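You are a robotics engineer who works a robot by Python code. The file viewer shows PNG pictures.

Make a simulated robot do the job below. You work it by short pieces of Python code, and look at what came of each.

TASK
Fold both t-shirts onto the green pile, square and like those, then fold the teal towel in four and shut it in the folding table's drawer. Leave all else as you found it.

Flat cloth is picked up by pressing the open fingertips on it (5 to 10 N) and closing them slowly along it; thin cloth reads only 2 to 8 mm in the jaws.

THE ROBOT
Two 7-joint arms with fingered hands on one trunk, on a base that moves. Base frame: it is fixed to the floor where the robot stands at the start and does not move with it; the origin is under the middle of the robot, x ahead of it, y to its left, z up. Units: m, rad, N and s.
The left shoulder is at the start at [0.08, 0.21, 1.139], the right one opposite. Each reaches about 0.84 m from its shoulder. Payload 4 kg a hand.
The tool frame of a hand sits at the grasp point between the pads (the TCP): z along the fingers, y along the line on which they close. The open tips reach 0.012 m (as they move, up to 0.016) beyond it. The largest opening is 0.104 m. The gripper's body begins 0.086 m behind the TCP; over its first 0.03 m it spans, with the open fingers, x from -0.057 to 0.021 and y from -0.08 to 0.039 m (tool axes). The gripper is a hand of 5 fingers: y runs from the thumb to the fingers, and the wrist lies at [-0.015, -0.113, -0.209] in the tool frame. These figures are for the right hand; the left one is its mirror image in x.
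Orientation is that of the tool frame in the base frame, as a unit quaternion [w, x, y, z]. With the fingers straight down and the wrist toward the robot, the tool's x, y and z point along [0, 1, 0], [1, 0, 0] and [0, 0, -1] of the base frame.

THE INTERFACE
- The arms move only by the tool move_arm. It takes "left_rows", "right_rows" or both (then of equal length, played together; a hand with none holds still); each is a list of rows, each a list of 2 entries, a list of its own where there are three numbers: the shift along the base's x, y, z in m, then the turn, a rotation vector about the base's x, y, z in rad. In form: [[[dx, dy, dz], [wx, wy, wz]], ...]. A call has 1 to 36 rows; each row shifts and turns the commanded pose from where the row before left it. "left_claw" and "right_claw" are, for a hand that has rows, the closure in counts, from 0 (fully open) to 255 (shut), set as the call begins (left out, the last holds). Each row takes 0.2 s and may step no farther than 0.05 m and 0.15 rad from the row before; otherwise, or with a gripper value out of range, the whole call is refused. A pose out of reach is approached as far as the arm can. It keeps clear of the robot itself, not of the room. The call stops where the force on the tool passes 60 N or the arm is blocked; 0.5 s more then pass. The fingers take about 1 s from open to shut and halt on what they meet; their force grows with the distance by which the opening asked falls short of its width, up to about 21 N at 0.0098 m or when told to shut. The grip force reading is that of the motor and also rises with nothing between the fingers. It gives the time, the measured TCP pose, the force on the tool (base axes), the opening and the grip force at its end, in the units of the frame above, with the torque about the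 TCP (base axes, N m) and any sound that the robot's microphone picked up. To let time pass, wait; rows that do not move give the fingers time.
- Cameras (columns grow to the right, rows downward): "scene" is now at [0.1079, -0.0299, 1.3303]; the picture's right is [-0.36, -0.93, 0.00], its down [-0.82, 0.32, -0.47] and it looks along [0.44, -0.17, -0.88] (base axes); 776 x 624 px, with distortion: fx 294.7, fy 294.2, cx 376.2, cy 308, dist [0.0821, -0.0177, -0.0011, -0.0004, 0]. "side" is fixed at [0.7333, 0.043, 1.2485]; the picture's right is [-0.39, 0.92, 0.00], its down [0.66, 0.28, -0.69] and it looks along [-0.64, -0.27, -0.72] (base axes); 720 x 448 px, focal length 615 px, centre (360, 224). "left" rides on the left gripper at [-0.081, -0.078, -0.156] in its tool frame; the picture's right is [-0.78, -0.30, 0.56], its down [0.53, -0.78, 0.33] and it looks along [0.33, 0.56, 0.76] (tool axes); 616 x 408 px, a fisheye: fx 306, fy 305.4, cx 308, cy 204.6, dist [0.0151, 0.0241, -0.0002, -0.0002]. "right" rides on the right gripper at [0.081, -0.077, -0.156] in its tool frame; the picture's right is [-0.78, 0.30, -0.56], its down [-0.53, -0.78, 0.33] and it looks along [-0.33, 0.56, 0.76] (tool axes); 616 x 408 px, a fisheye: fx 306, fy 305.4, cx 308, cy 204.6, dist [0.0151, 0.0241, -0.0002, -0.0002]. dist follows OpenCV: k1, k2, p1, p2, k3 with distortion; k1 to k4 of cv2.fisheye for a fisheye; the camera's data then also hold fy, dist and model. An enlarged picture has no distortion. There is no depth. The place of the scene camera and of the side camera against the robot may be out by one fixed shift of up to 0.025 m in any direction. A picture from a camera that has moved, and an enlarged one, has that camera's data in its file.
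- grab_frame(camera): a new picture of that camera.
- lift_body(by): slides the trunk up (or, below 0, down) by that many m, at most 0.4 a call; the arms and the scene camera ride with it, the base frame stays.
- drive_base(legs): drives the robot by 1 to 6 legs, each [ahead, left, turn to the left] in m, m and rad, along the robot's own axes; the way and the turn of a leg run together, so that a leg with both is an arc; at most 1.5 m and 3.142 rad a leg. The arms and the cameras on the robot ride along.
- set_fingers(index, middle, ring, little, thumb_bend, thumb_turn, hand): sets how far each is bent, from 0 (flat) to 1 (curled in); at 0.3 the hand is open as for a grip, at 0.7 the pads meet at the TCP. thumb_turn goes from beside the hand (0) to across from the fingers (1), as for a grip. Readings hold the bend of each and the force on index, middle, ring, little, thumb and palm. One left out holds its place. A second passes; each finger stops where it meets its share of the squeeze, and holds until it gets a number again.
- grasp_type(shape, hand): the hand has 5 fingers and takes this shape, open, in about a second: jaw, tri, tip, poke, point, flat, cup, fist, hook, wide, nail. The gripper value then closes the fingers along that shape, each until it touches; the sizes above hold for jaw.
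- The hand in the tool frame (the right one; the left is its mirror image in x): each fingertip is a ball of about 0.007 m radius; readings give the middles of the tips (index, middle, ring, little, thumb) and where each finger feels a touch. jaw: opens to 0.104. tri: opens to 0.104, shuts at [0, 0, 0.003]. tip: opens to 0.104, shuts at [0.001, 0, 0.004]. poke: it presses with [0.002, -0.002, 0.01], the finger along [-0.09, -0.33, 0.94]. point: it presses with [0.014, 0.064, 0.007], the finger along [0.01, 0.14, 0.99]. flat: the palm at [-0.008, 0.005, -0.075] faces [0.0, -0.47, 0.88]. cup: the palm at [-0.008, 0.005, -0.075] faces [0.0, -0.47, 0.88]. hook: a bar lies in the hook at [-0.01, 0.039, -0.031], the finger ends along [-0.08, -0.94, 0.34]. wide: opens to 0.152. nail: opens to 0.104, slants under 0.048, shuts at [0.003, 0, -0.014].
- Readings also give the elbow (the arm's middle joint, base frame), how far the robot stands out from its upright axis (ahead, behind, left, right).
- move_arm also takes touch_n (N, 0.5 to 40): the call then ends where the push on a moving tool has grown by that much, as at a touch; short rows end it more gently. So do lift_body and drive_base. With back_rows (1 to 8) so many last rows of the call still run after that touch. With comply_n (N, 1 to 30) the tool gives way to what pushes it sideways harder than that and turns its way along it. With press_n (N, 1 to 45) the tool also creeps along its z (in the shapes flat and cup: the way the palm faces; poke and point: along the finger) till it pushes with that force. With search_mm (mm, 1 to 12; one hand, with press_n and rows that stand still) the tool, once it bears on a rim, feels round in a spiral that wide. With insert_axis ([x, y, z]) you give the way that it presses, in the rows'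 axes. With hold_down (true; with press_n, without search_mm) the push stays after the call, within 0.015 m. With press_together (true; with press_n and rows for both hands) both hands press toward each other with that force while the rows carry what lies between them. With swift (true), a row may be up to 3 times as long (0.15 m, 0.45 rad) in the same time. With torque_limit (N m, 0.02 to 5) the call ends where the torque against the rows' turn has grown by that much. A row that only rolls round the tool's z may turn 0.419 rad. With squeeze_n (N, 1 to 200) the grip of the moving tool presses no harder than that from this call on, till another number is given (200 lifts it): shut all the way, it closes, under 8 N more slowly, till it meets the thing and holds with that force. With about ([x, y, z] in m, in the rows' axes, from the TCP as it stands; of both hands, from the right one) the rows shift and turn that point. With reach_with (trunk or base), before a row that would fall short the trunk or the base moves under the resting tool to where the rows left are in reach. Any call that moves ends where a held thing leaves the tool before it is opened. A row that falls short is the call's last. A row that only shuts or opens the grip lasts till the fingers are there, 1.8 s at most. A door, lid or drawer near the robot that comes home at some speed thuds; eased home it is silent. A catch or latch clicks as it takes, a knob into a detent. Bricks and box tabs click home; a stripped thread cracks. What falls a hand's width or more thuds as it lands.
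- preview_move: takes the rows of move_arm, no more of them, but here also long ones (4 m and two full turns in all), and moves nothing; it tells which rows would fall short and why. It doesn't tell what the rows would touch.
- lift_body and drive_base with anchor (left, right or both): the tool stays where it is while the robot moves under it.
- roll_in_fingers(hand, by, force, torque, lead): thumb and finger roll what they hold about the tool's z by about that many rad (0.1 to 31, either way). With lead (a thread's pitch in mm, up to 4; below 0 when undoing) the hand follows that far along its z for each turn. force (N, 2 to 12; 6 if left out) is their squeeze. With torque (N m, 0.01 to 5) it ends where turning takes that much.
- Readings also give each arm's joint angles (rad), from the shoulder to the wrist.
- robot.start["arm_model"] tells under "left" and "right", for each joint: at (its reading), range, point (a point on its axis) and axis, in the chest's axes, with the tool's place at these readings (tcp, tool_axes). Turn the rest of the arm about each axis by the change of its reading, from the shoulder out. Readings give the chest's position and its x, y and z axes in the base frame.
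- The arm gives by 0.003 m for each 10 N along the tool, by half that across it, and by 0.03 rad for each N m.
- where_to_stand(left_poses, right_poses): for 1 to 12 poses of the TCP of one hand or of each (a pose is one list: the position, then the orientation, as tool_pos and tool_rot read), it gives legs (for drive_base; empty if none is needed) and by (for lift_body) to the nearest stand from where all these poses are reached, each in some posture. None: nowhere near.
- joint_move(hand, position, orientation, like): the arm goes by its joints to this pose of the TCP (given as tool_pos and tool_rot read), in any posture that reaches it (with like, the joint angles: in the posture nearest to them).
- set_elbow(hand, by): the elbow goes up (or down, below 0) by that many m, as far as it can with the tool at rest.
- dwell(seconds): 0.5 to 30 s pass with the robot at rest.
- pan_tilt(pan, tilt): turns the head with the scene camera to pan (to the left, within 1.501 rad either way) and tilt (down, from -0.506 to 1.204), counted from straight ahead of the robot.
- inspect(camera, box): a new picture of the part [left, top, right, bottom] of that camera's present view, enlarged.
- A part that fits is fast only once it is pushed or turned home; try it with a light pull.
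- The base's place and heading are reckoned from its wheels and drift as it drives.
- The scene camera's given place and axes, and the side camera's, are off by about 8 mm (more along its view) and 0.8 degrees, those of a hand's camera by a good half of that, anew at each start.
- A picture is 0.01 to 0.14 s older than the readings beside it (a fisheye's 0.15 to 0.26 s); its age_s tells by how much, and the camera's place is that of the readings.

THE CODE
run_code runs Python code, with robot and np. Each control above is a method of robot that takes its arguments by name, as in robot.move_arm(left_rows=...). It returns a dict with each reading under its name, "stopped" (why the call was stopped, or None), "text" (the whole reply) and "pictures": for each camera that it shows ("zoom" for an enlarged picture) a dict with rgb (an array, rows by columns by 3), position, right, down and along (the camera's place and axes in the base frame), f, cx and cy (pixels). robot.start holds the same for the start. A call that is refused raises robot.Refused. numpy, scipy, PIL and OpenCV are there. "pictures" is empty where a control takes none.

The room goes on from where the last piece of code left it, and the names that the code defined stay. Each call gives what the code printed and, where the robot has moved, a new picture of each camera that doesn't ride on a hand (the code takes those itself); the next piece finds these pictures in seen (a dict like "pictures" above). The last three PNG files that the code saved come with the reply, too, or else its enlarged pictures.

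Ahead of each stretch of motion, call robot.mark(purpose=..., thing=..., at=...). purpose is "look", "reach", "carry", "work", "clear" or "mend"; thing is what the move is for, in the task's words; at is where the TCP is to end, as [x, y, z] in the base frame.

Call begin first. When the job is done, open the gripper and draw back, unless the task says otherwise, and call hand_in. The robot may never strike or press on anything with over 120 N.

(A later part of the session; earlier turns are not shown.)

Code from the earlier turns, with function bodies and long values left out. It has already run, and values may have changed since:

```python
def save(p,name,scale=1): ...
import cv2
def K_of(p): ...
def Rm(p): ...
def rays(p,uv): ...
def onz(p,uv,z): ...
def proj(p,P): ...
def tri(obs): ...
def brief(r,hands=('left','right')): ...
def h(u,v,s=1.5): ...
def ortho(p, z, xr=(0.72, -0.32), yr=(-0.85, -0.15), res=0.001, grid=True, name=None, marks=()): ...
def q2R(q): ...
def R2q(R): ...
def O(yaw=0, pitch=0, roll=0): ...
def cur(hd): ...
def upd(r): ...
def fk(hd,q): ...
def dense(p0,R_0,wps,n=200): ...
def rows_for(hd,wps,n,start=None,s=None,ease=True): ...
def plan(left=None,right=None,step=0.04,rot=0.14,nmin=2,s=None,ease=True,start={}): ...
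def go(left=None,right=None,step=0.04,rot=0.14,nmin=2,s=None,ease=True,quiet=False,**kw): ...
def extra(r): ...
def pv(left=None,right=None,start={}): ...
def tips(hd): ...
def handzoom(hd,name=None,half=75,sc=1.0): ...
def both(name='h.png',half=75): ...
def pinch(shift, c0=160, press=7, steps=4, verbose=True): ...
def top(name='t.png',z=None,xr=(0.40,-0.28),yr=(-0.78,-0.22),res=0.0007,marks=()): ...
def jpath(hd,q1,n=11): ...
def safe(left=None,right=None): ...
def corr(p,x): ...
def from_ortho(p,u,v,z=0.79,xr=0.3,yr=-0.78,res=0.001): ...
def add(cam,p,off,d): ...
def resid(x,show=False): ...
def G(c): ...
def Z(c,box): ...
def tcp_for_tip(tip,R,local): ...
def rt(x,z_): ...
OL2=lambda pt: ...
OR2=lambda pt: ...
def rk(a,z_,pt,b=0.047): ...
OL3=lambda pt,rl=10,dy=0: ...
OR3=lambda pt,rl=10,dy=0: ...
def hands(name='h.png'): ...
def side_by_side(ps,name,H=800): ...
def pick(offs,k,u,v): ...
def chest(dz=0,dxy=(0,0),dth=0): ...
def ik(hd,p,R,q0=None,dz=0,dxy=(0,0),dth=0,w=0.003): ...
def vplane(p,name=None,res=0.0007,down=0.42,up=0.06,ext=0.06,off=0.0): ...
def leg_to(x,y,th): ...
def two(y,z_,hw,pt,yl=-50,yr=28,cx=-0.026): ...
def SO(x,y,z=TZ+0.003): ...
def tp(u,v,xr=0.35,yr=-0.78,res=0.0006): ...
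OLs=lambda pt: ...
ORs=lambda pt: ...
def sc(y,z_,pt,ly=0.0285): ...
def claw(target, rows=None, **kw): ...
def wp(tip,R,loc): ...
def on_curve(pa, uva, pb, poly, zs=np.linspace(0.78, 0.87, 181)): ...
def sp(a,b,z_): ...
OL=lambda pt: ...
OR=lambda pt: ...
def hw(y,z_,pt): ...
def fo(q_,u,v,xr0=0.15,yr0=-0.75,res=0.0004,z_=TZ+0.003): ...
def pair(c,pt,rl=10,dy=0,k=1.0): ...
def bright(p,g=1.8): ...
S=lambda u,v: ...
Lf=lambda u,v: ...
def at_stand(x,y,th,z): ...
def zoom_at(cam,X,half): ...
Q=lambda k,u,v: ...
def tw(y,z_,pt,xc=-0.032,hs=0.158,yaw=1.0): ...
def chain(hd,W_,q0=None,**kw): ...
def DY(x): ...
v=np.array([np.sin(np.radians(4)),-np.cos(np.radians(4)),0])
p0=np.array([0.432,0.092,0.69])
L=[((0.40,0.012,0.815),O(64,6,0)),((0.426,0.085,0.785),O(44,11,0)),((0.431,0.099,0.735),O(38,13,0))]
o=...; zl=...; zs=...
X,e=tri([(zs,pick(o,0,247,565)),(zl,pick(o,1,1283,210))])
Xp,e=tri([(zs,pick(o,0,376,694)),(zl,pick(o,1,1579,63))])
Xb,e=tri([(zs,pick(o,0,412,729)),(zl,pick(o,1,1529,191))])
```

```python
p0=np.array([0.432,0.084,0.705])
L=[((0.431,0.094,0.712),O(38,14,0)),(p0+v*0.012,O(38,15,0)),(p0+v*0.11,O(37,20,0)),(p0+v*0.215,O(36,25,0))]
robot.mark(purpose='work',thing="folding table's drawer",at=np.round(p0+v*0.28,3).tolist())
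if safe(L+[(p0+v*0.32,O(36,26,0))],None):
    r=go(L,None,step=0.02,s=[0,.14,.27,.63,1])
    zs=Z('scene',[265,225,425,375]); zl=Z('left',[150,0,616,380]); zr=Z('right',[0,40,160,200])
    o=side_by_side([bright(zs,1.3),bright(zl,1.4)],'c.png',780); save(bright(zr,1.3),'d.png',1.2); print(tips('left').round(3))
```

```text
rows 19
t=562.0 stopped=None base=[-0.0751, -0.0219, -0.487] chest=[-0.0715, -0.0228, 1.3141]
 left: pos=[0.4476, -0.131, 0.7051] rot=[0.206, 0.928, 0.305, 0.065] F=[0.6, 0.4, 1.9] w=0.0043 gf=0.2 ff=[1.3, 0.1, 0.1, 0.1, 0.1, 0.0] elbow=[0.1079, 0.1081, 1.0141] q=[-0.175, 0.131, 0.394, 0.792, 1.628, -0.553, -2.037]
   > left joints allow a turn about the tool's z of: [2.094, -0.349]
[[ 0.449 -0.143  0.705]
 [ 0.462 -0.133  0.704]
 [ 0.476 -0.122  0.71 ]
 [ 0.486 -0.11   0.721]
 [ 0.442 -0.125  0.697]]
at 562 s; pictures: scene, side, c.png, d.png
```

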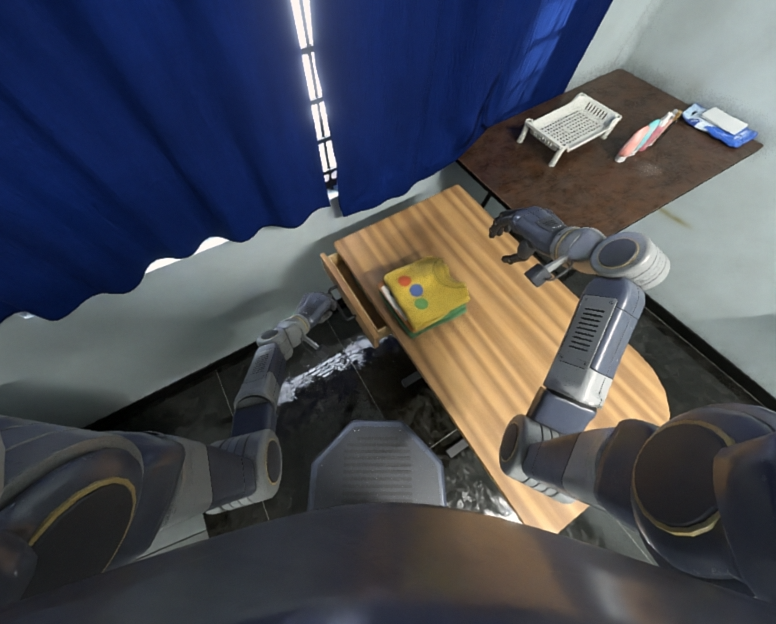

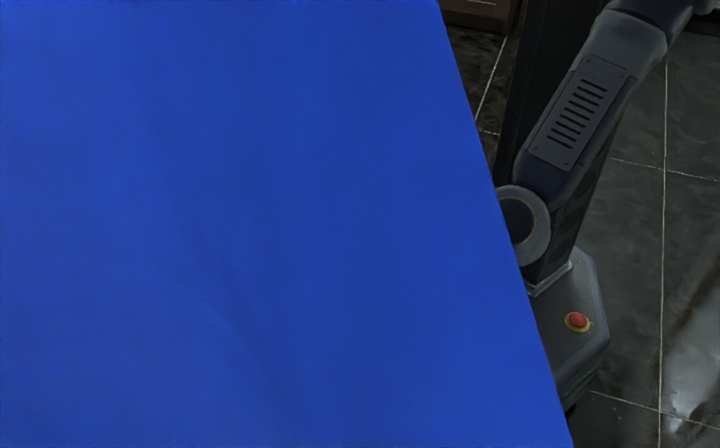

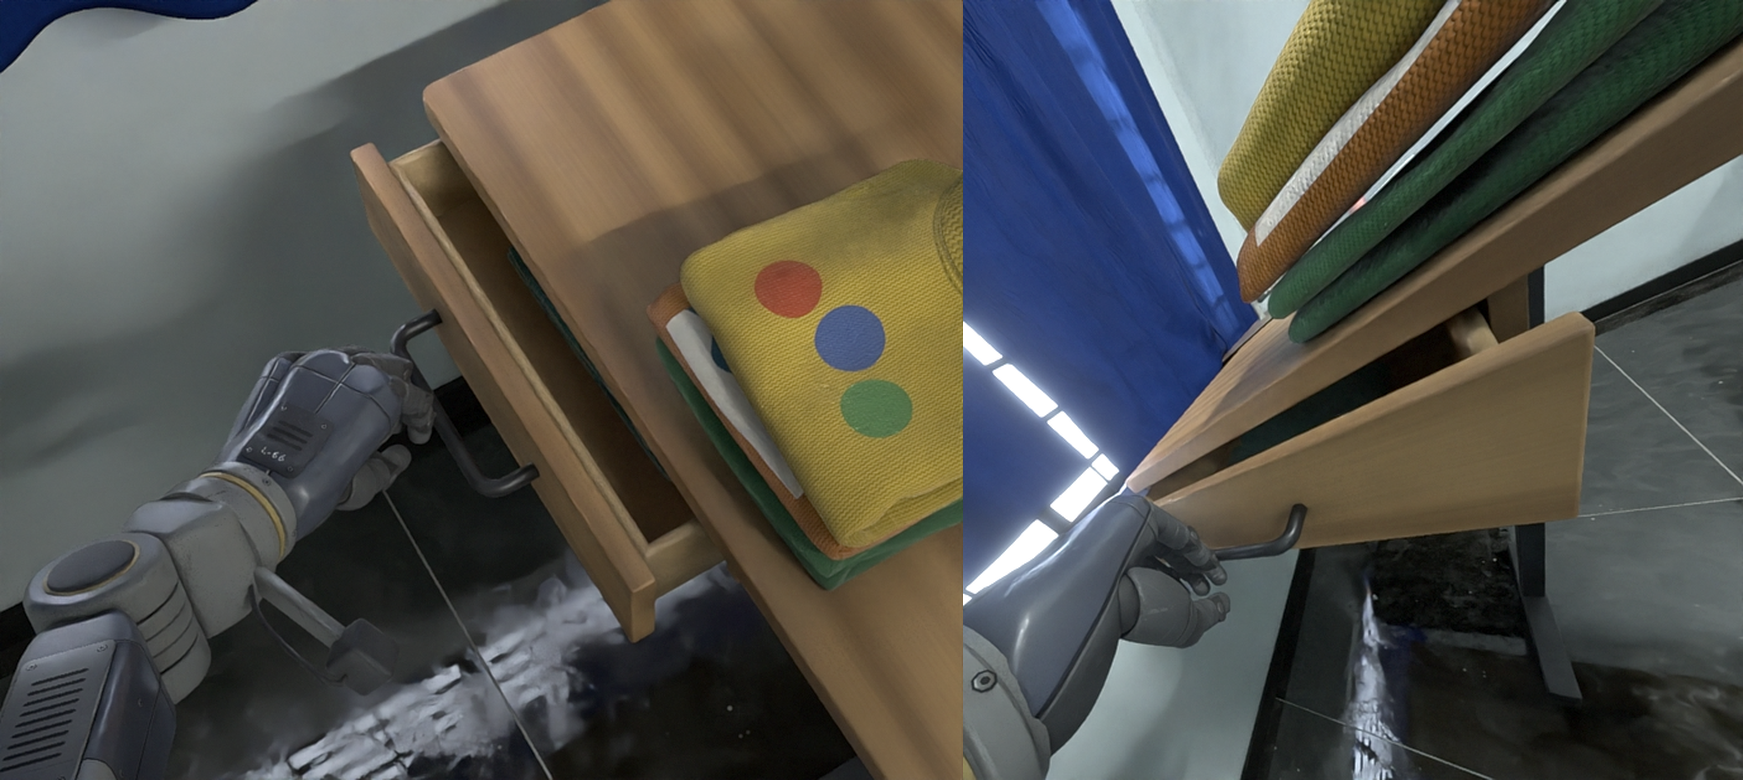

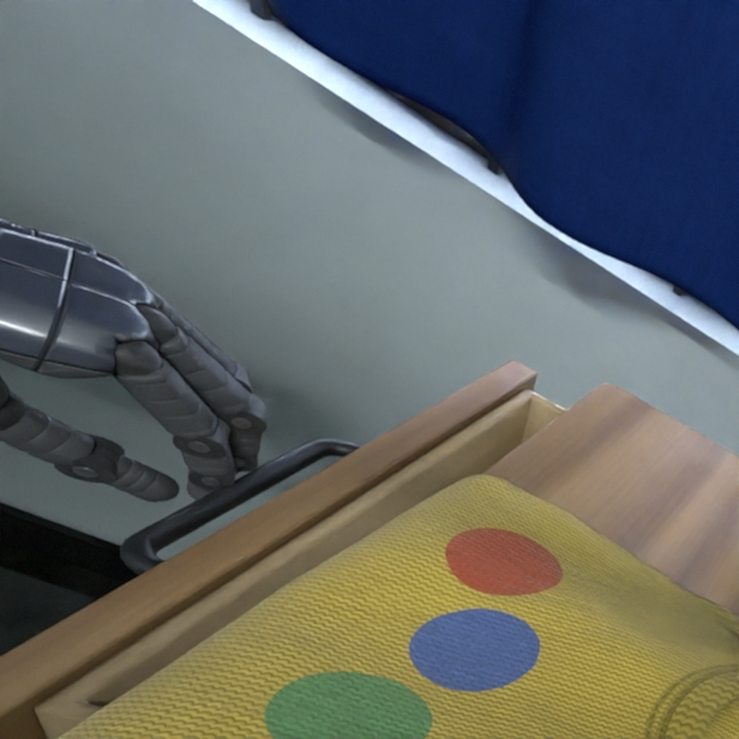

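```python
rows=[[(v*0.005).tolist(),[0,0,0]]]*18
r=upd(robot.move_arm(left_rows=rows,touch_n=10)); brief(r,['left']); extra(r)
zs=Z('scene',[265,225,425,375]); zl=Z('left',[150,0,616,380]); zr=Z('right',[0,40,160,200])
o=side_by_side([bright(zs,1.3),bright(zl,1.4)],'c.png',780); save(bright(zr,1.3),'d.png',1.2); print(tips('left').round(3))
```

```text
t=565.3 stopped=stopped in row 14 (left hand): the force on the tool changed by as much as was asked; the commanded pose now lies on the row's line, as far along as the tool got base=[-0.0751, -0.0219, -0.487] chest=[-0.0716, -0.0219, 1.3141]
 left: pos=[0.4516, -0.1875, 0.7067] rot=[0.21, 0.926, 0.308, 0.063] F=[0.1, 6.3, 2.5] w=0.0043 gf=0.1 ff=[6.9, 0.0, 0.0, 0.0, 0.0, 0.1] elbow=[0.1295, 0.0846, 1.0207] q=[-0.284, 0.234, 0.389, 0.679, 1.759, -0.436, -2.124]
   > left joints allow a turn about the tool's z of: [1.222, -1.396]
   > heard: click
   > stopped in row 14 (left hand): the force on the tool changed by as much as was asked; the commanded pose now lies on the row's line, as far along as the tool got
[[ 0.452 -0.197  0.707]
 [ 0.466 -0.189  0.706]
 [ 0.48  -0.178  0.711]
 [ 0.49  -0.166  0.722]
 [ 0.446 -0.181  0.699]]
at 565 s; pictures: scene, side, c.png, d.png
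```

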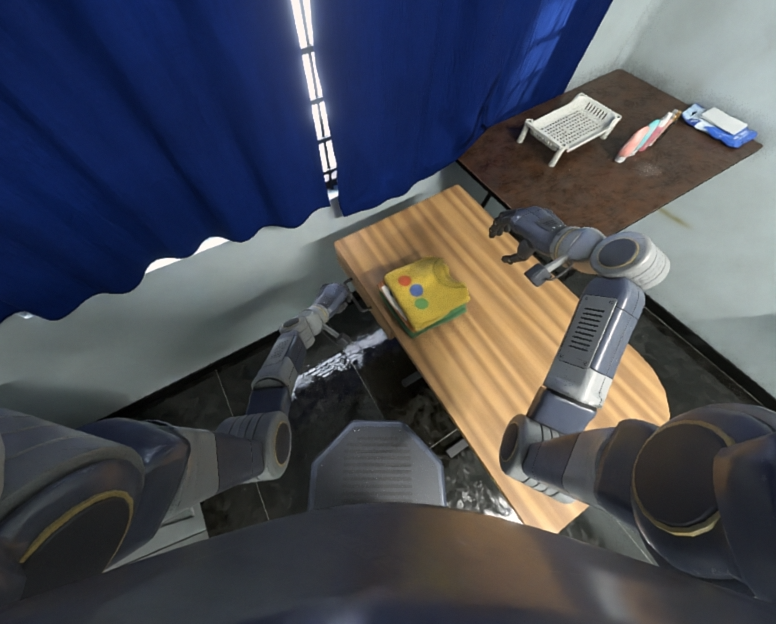

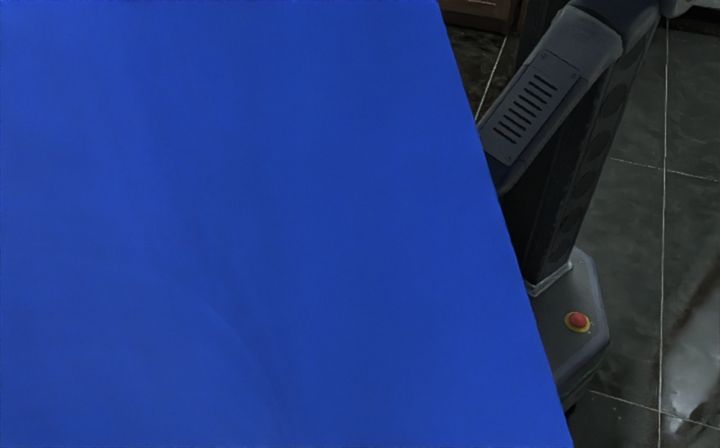

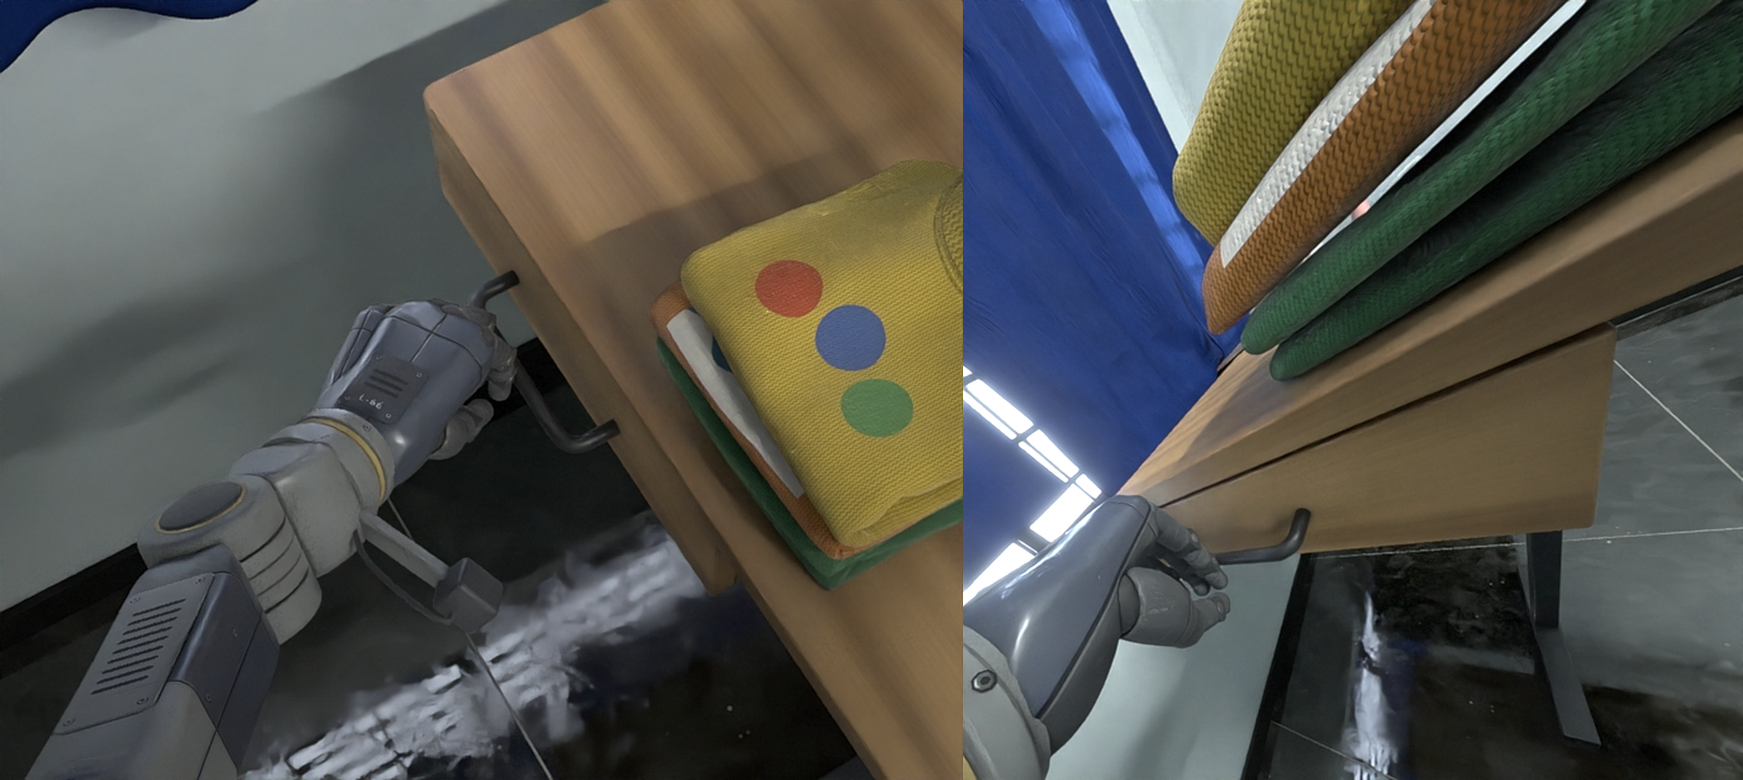

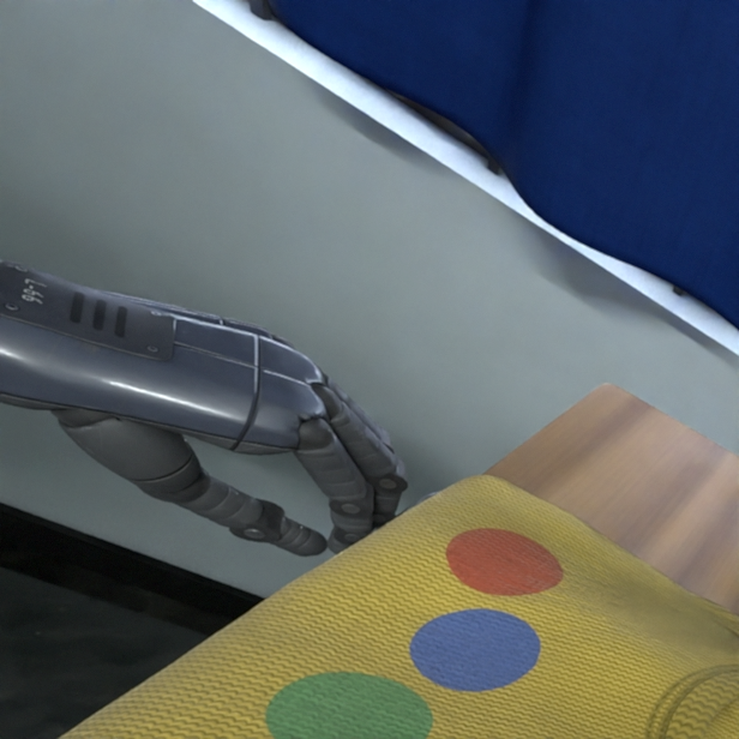

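```python
pL,RL=cur('left'); pR,RR_=cur('right')
L1=[(pL-v*0.06+[0,0,0.006],O(37,24,0))]
L2=[((0.425,-0.045,0.77),O(42,21,0)),((0.40,0.03,0.88),O(50,18,0))]
R2=[(pR+[-0.025,0.0,0.015],RR_),(pR+[-0.07,-0.005,0.035],RR_)]
robot.mark(purpose='clear',thing="folding table's drawer",at=[0.40,0.03,0.88])
print(safe(L1+L2,[(pR,RR_)]+R2))
r=go(L1,None,step=0.025,ease=False,left_claw=225)
if not r['stopped'] and safe(L2,R2):
    r=go(L2,R2,step=0.035,left_claw=0,right_claw=0)
zs=Z('scene',[315,215,495,375]); save(bright(zs,1.2),'c.png',1.3); hands('a.png')
```

```text
True
rows 3
t=566.4 stopped=None base=[-0.0751, -0.022, -0.487] chest=[-0.0715, -0.0228, 1.3141]
 left: pos=[0.4468, -0.1291, 0.7108] rot=[0.195, 0.93, 0.305, 0.07] F=[0.0, 0.3, 0.3] w=0.0127 gf=0.0 ff=[0.0, 0.1, 0.0, 0.0, 0.1, 0.0] elbow=[0.1015, 0.1113, 1.0134] q=[-0.185, 0.108, 0.375, 0.852, 1.571, -0.517, -1.96]
   > left joints allow a turn about the tool's z of: [2.269, -0.349]
rows 9
t=568.6 stopped=None base=[-0.0751, -0.0219, -0.487] chest=[-0.0727, -0.0224, 1.3144]
 left: pos=[0.3987, 0.0301, 0.8793] rot=[0.141, 0.896, 0.416, 0.062] F=[-0.3, -0.4, 0.7] w=0.0976 gf=0.1 ff=[0.1, 0.0, 0.0, 0.1, 0.0, 0.0] elbow=[-0.0223, 0.1855, 1.0442] q=[-0.044, -0.389, 0.454, 1.859, 0.89, -0.789, -0.934]
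 right: pos=[0.1924, -0.4974, 1.0416] rot=[0.128, 0.728, 0.664, 0.115] F=[0.0, -0.3, 0.1] w=0.0984 gf=0.1 ff=[0.0, 0.1, 0.0, 0.0, 0.1, 0.0] elbow=[-0.0888, -0.28, 1.0172] q=[0.667, 0.19, -0.012, 1.97, 0.815, -1.525, -0.806]
   > left joints allow a turn about the tool's z of: [1.571, -0.524]
   > right joints allow a turn about the tool's z of: [1.92, -3.316]
at 571 s; pictures: scene, side, c.png, a.png
```

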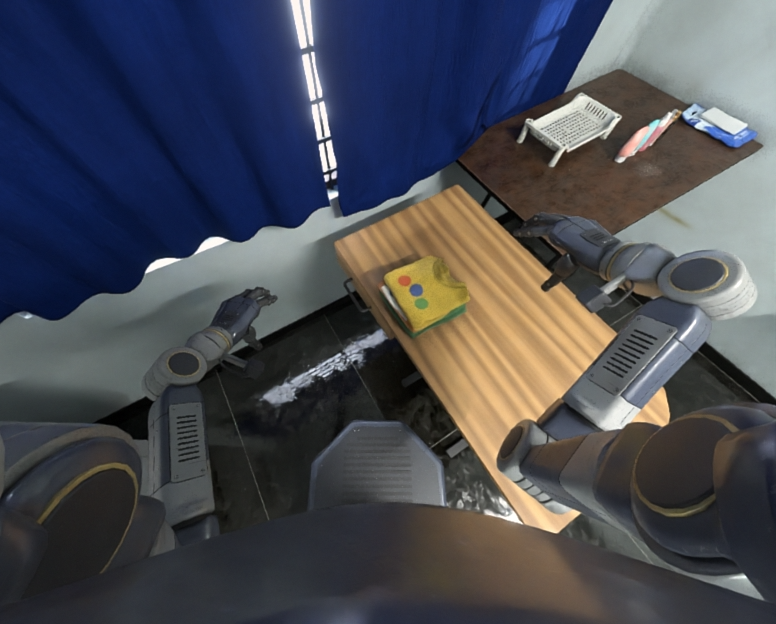

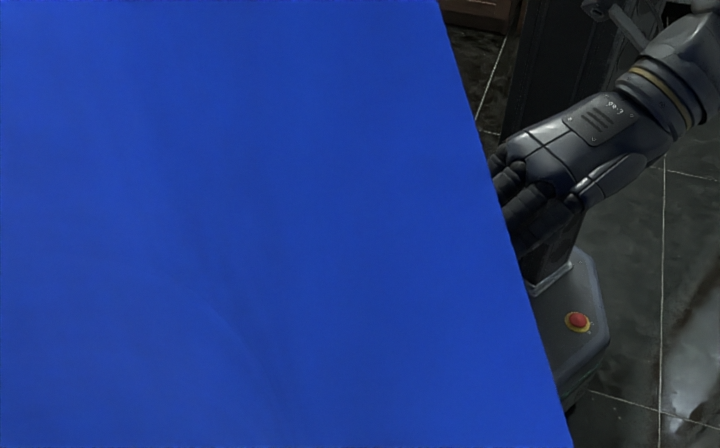

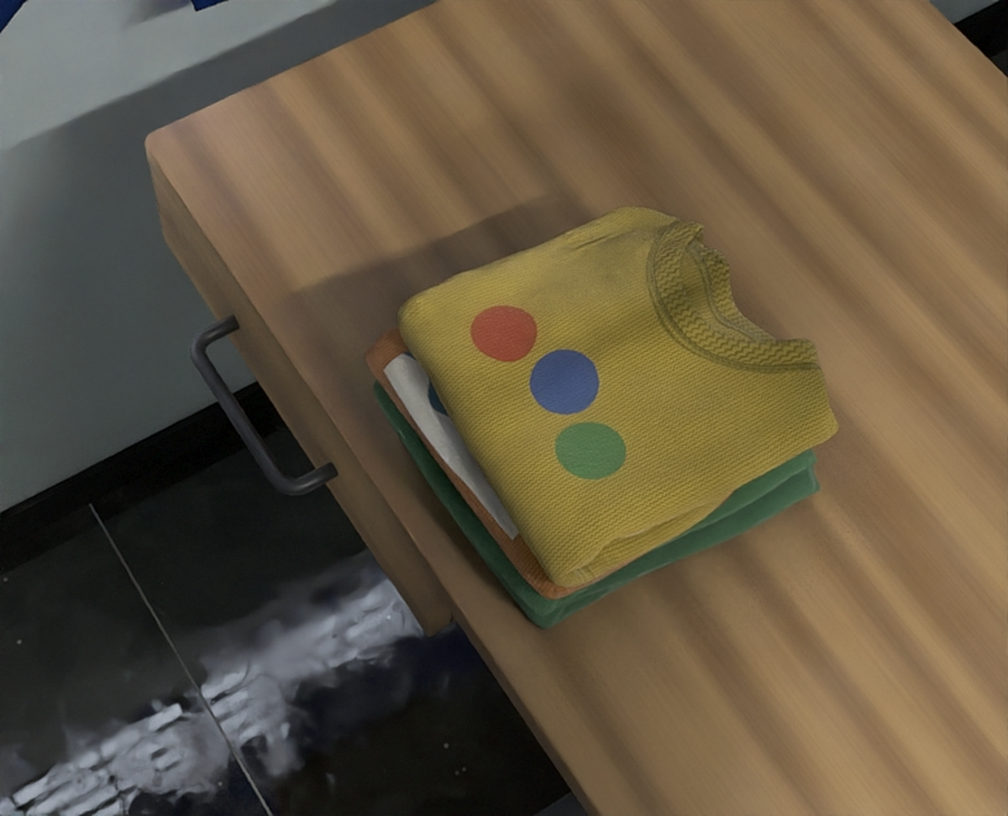

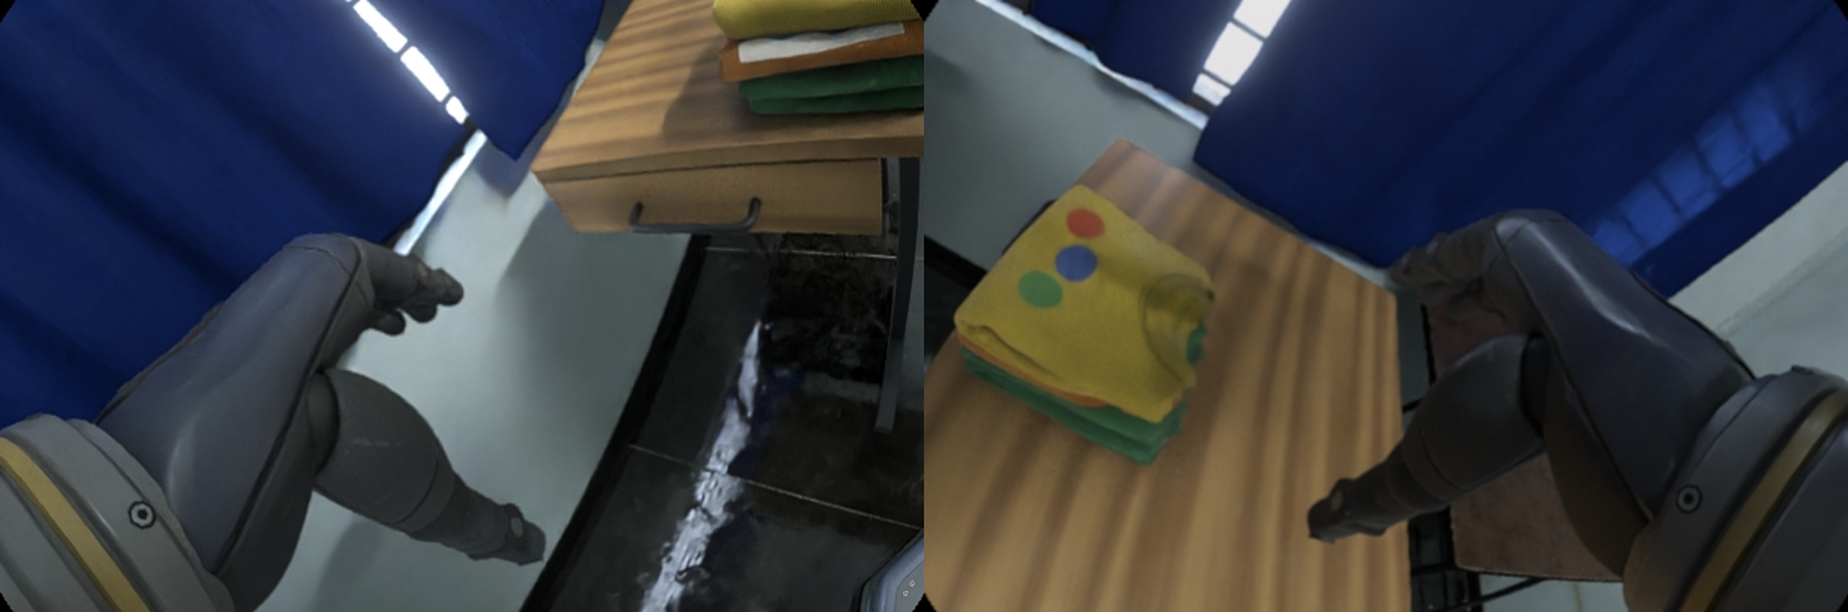

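```python
zs2=Z('scene',[315,215,495,375]); d=np.abs(cv2.GaussianBlur(zs2['rgb'].astype(float),(0,0),2)-cv2.GaussianBlur(zs['rgb'].astype(float),(0,0),2)).mean(2)
print(d.mean(),d.max())
zr=zoom_at('right',(0.30,-0.36,0.84),105); zl=zoom_at('left',(0.33,-0.27,0.82),110)
o=side_by_side([bright(zr,1.2),bright(zl,1.3)],'c.png',760)
```

```text
0.5802406121623059 10.35668578479679
at 575 s; pictures: c.png
```

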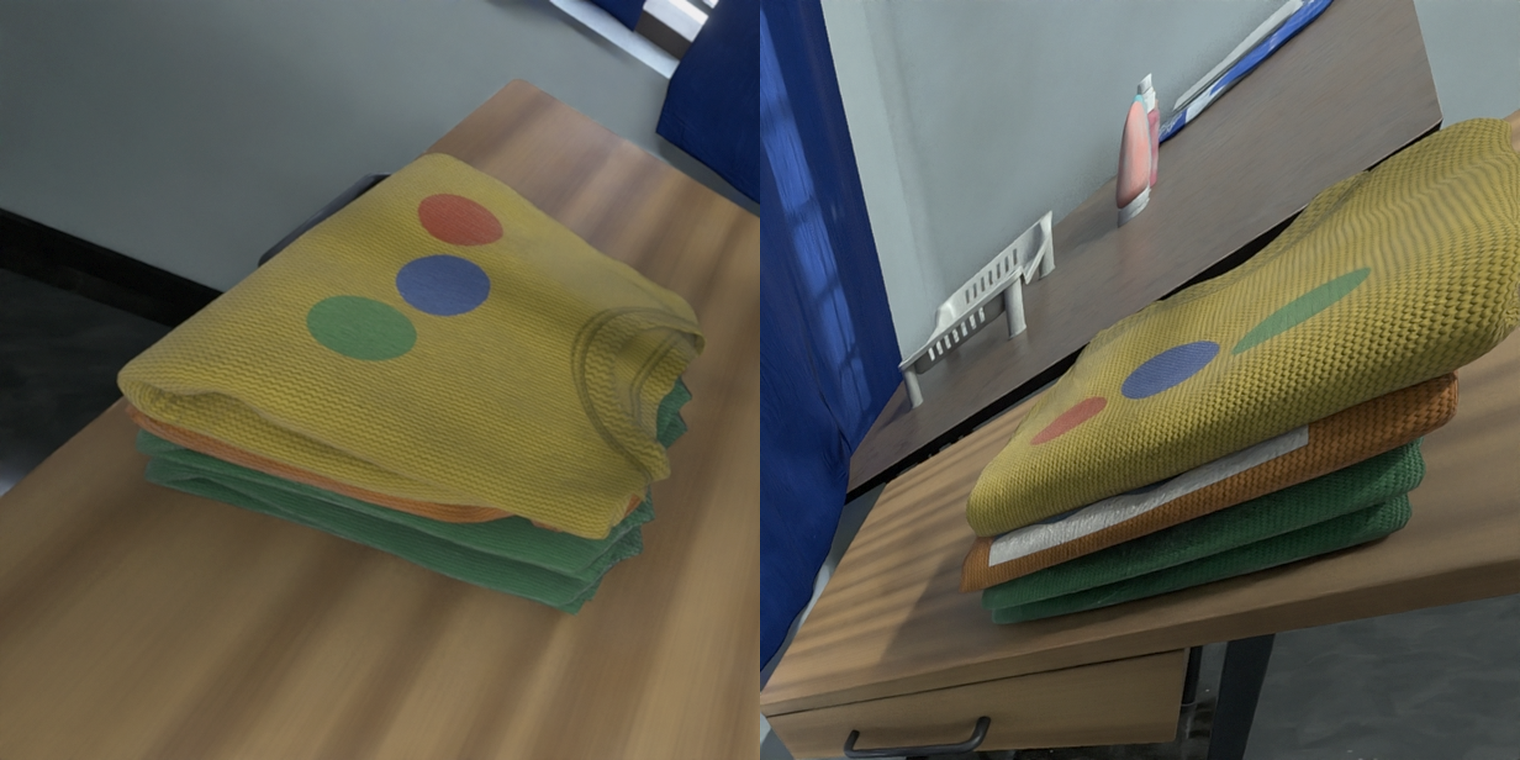

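```python
import time
g0=cv2.cvtColor(zs['rgb'],cv2.COLOR_RGB2GRAY)
for k in range(3):
    time.sleep(2); z_=Z('scene',[315,215,495,375]); g1=cv2.cvtColor(z_['rgb'],cv2.COLOR_RGB2GRAY)
    fl=cv2.calcOpticalFlowFarneback(g0,g1,None,0.5,3,21,3,5,1.2,0); m=np.linalg.norm(fl[150:480,280:650],axis=2)
    print(k,'shift in the pile (px, 1 px = 0.7 mm): mean',m.mean().round(2),'99%',np.percentile(m,99).round(2))
save(bright(z_,1.2),'c.png',1.0)
```

```text
0 shift in the pile (px, 1 px = 0.7 mm): mean 0.15 99% 0.74
1 shift in the pile (px, 1 px = 0.7 mm): mean 0.15 99% 0.74
2 shift in the pile (px, 1 px = 0.7 mm): mean 0.16 99% 0.86
at 581 s; pictures: c.png
```

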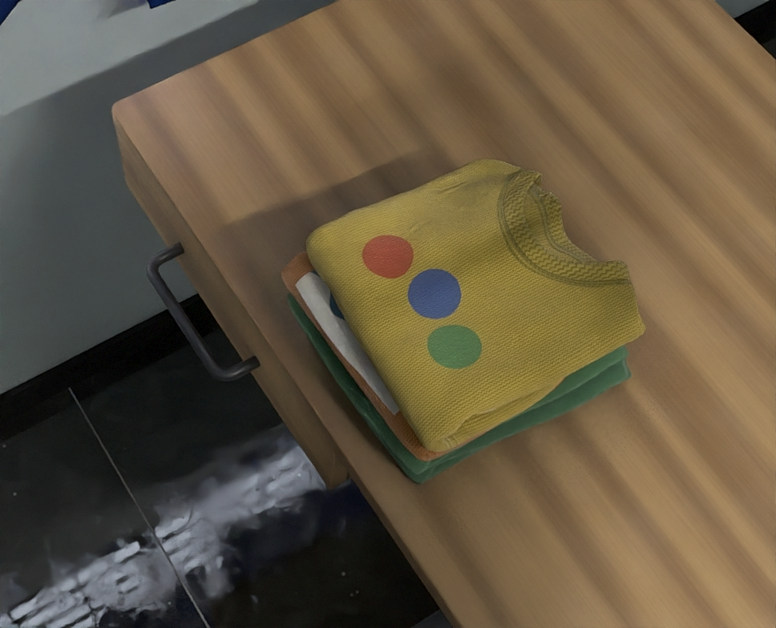

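Request:
hand_in()

```text
Handed in.
```

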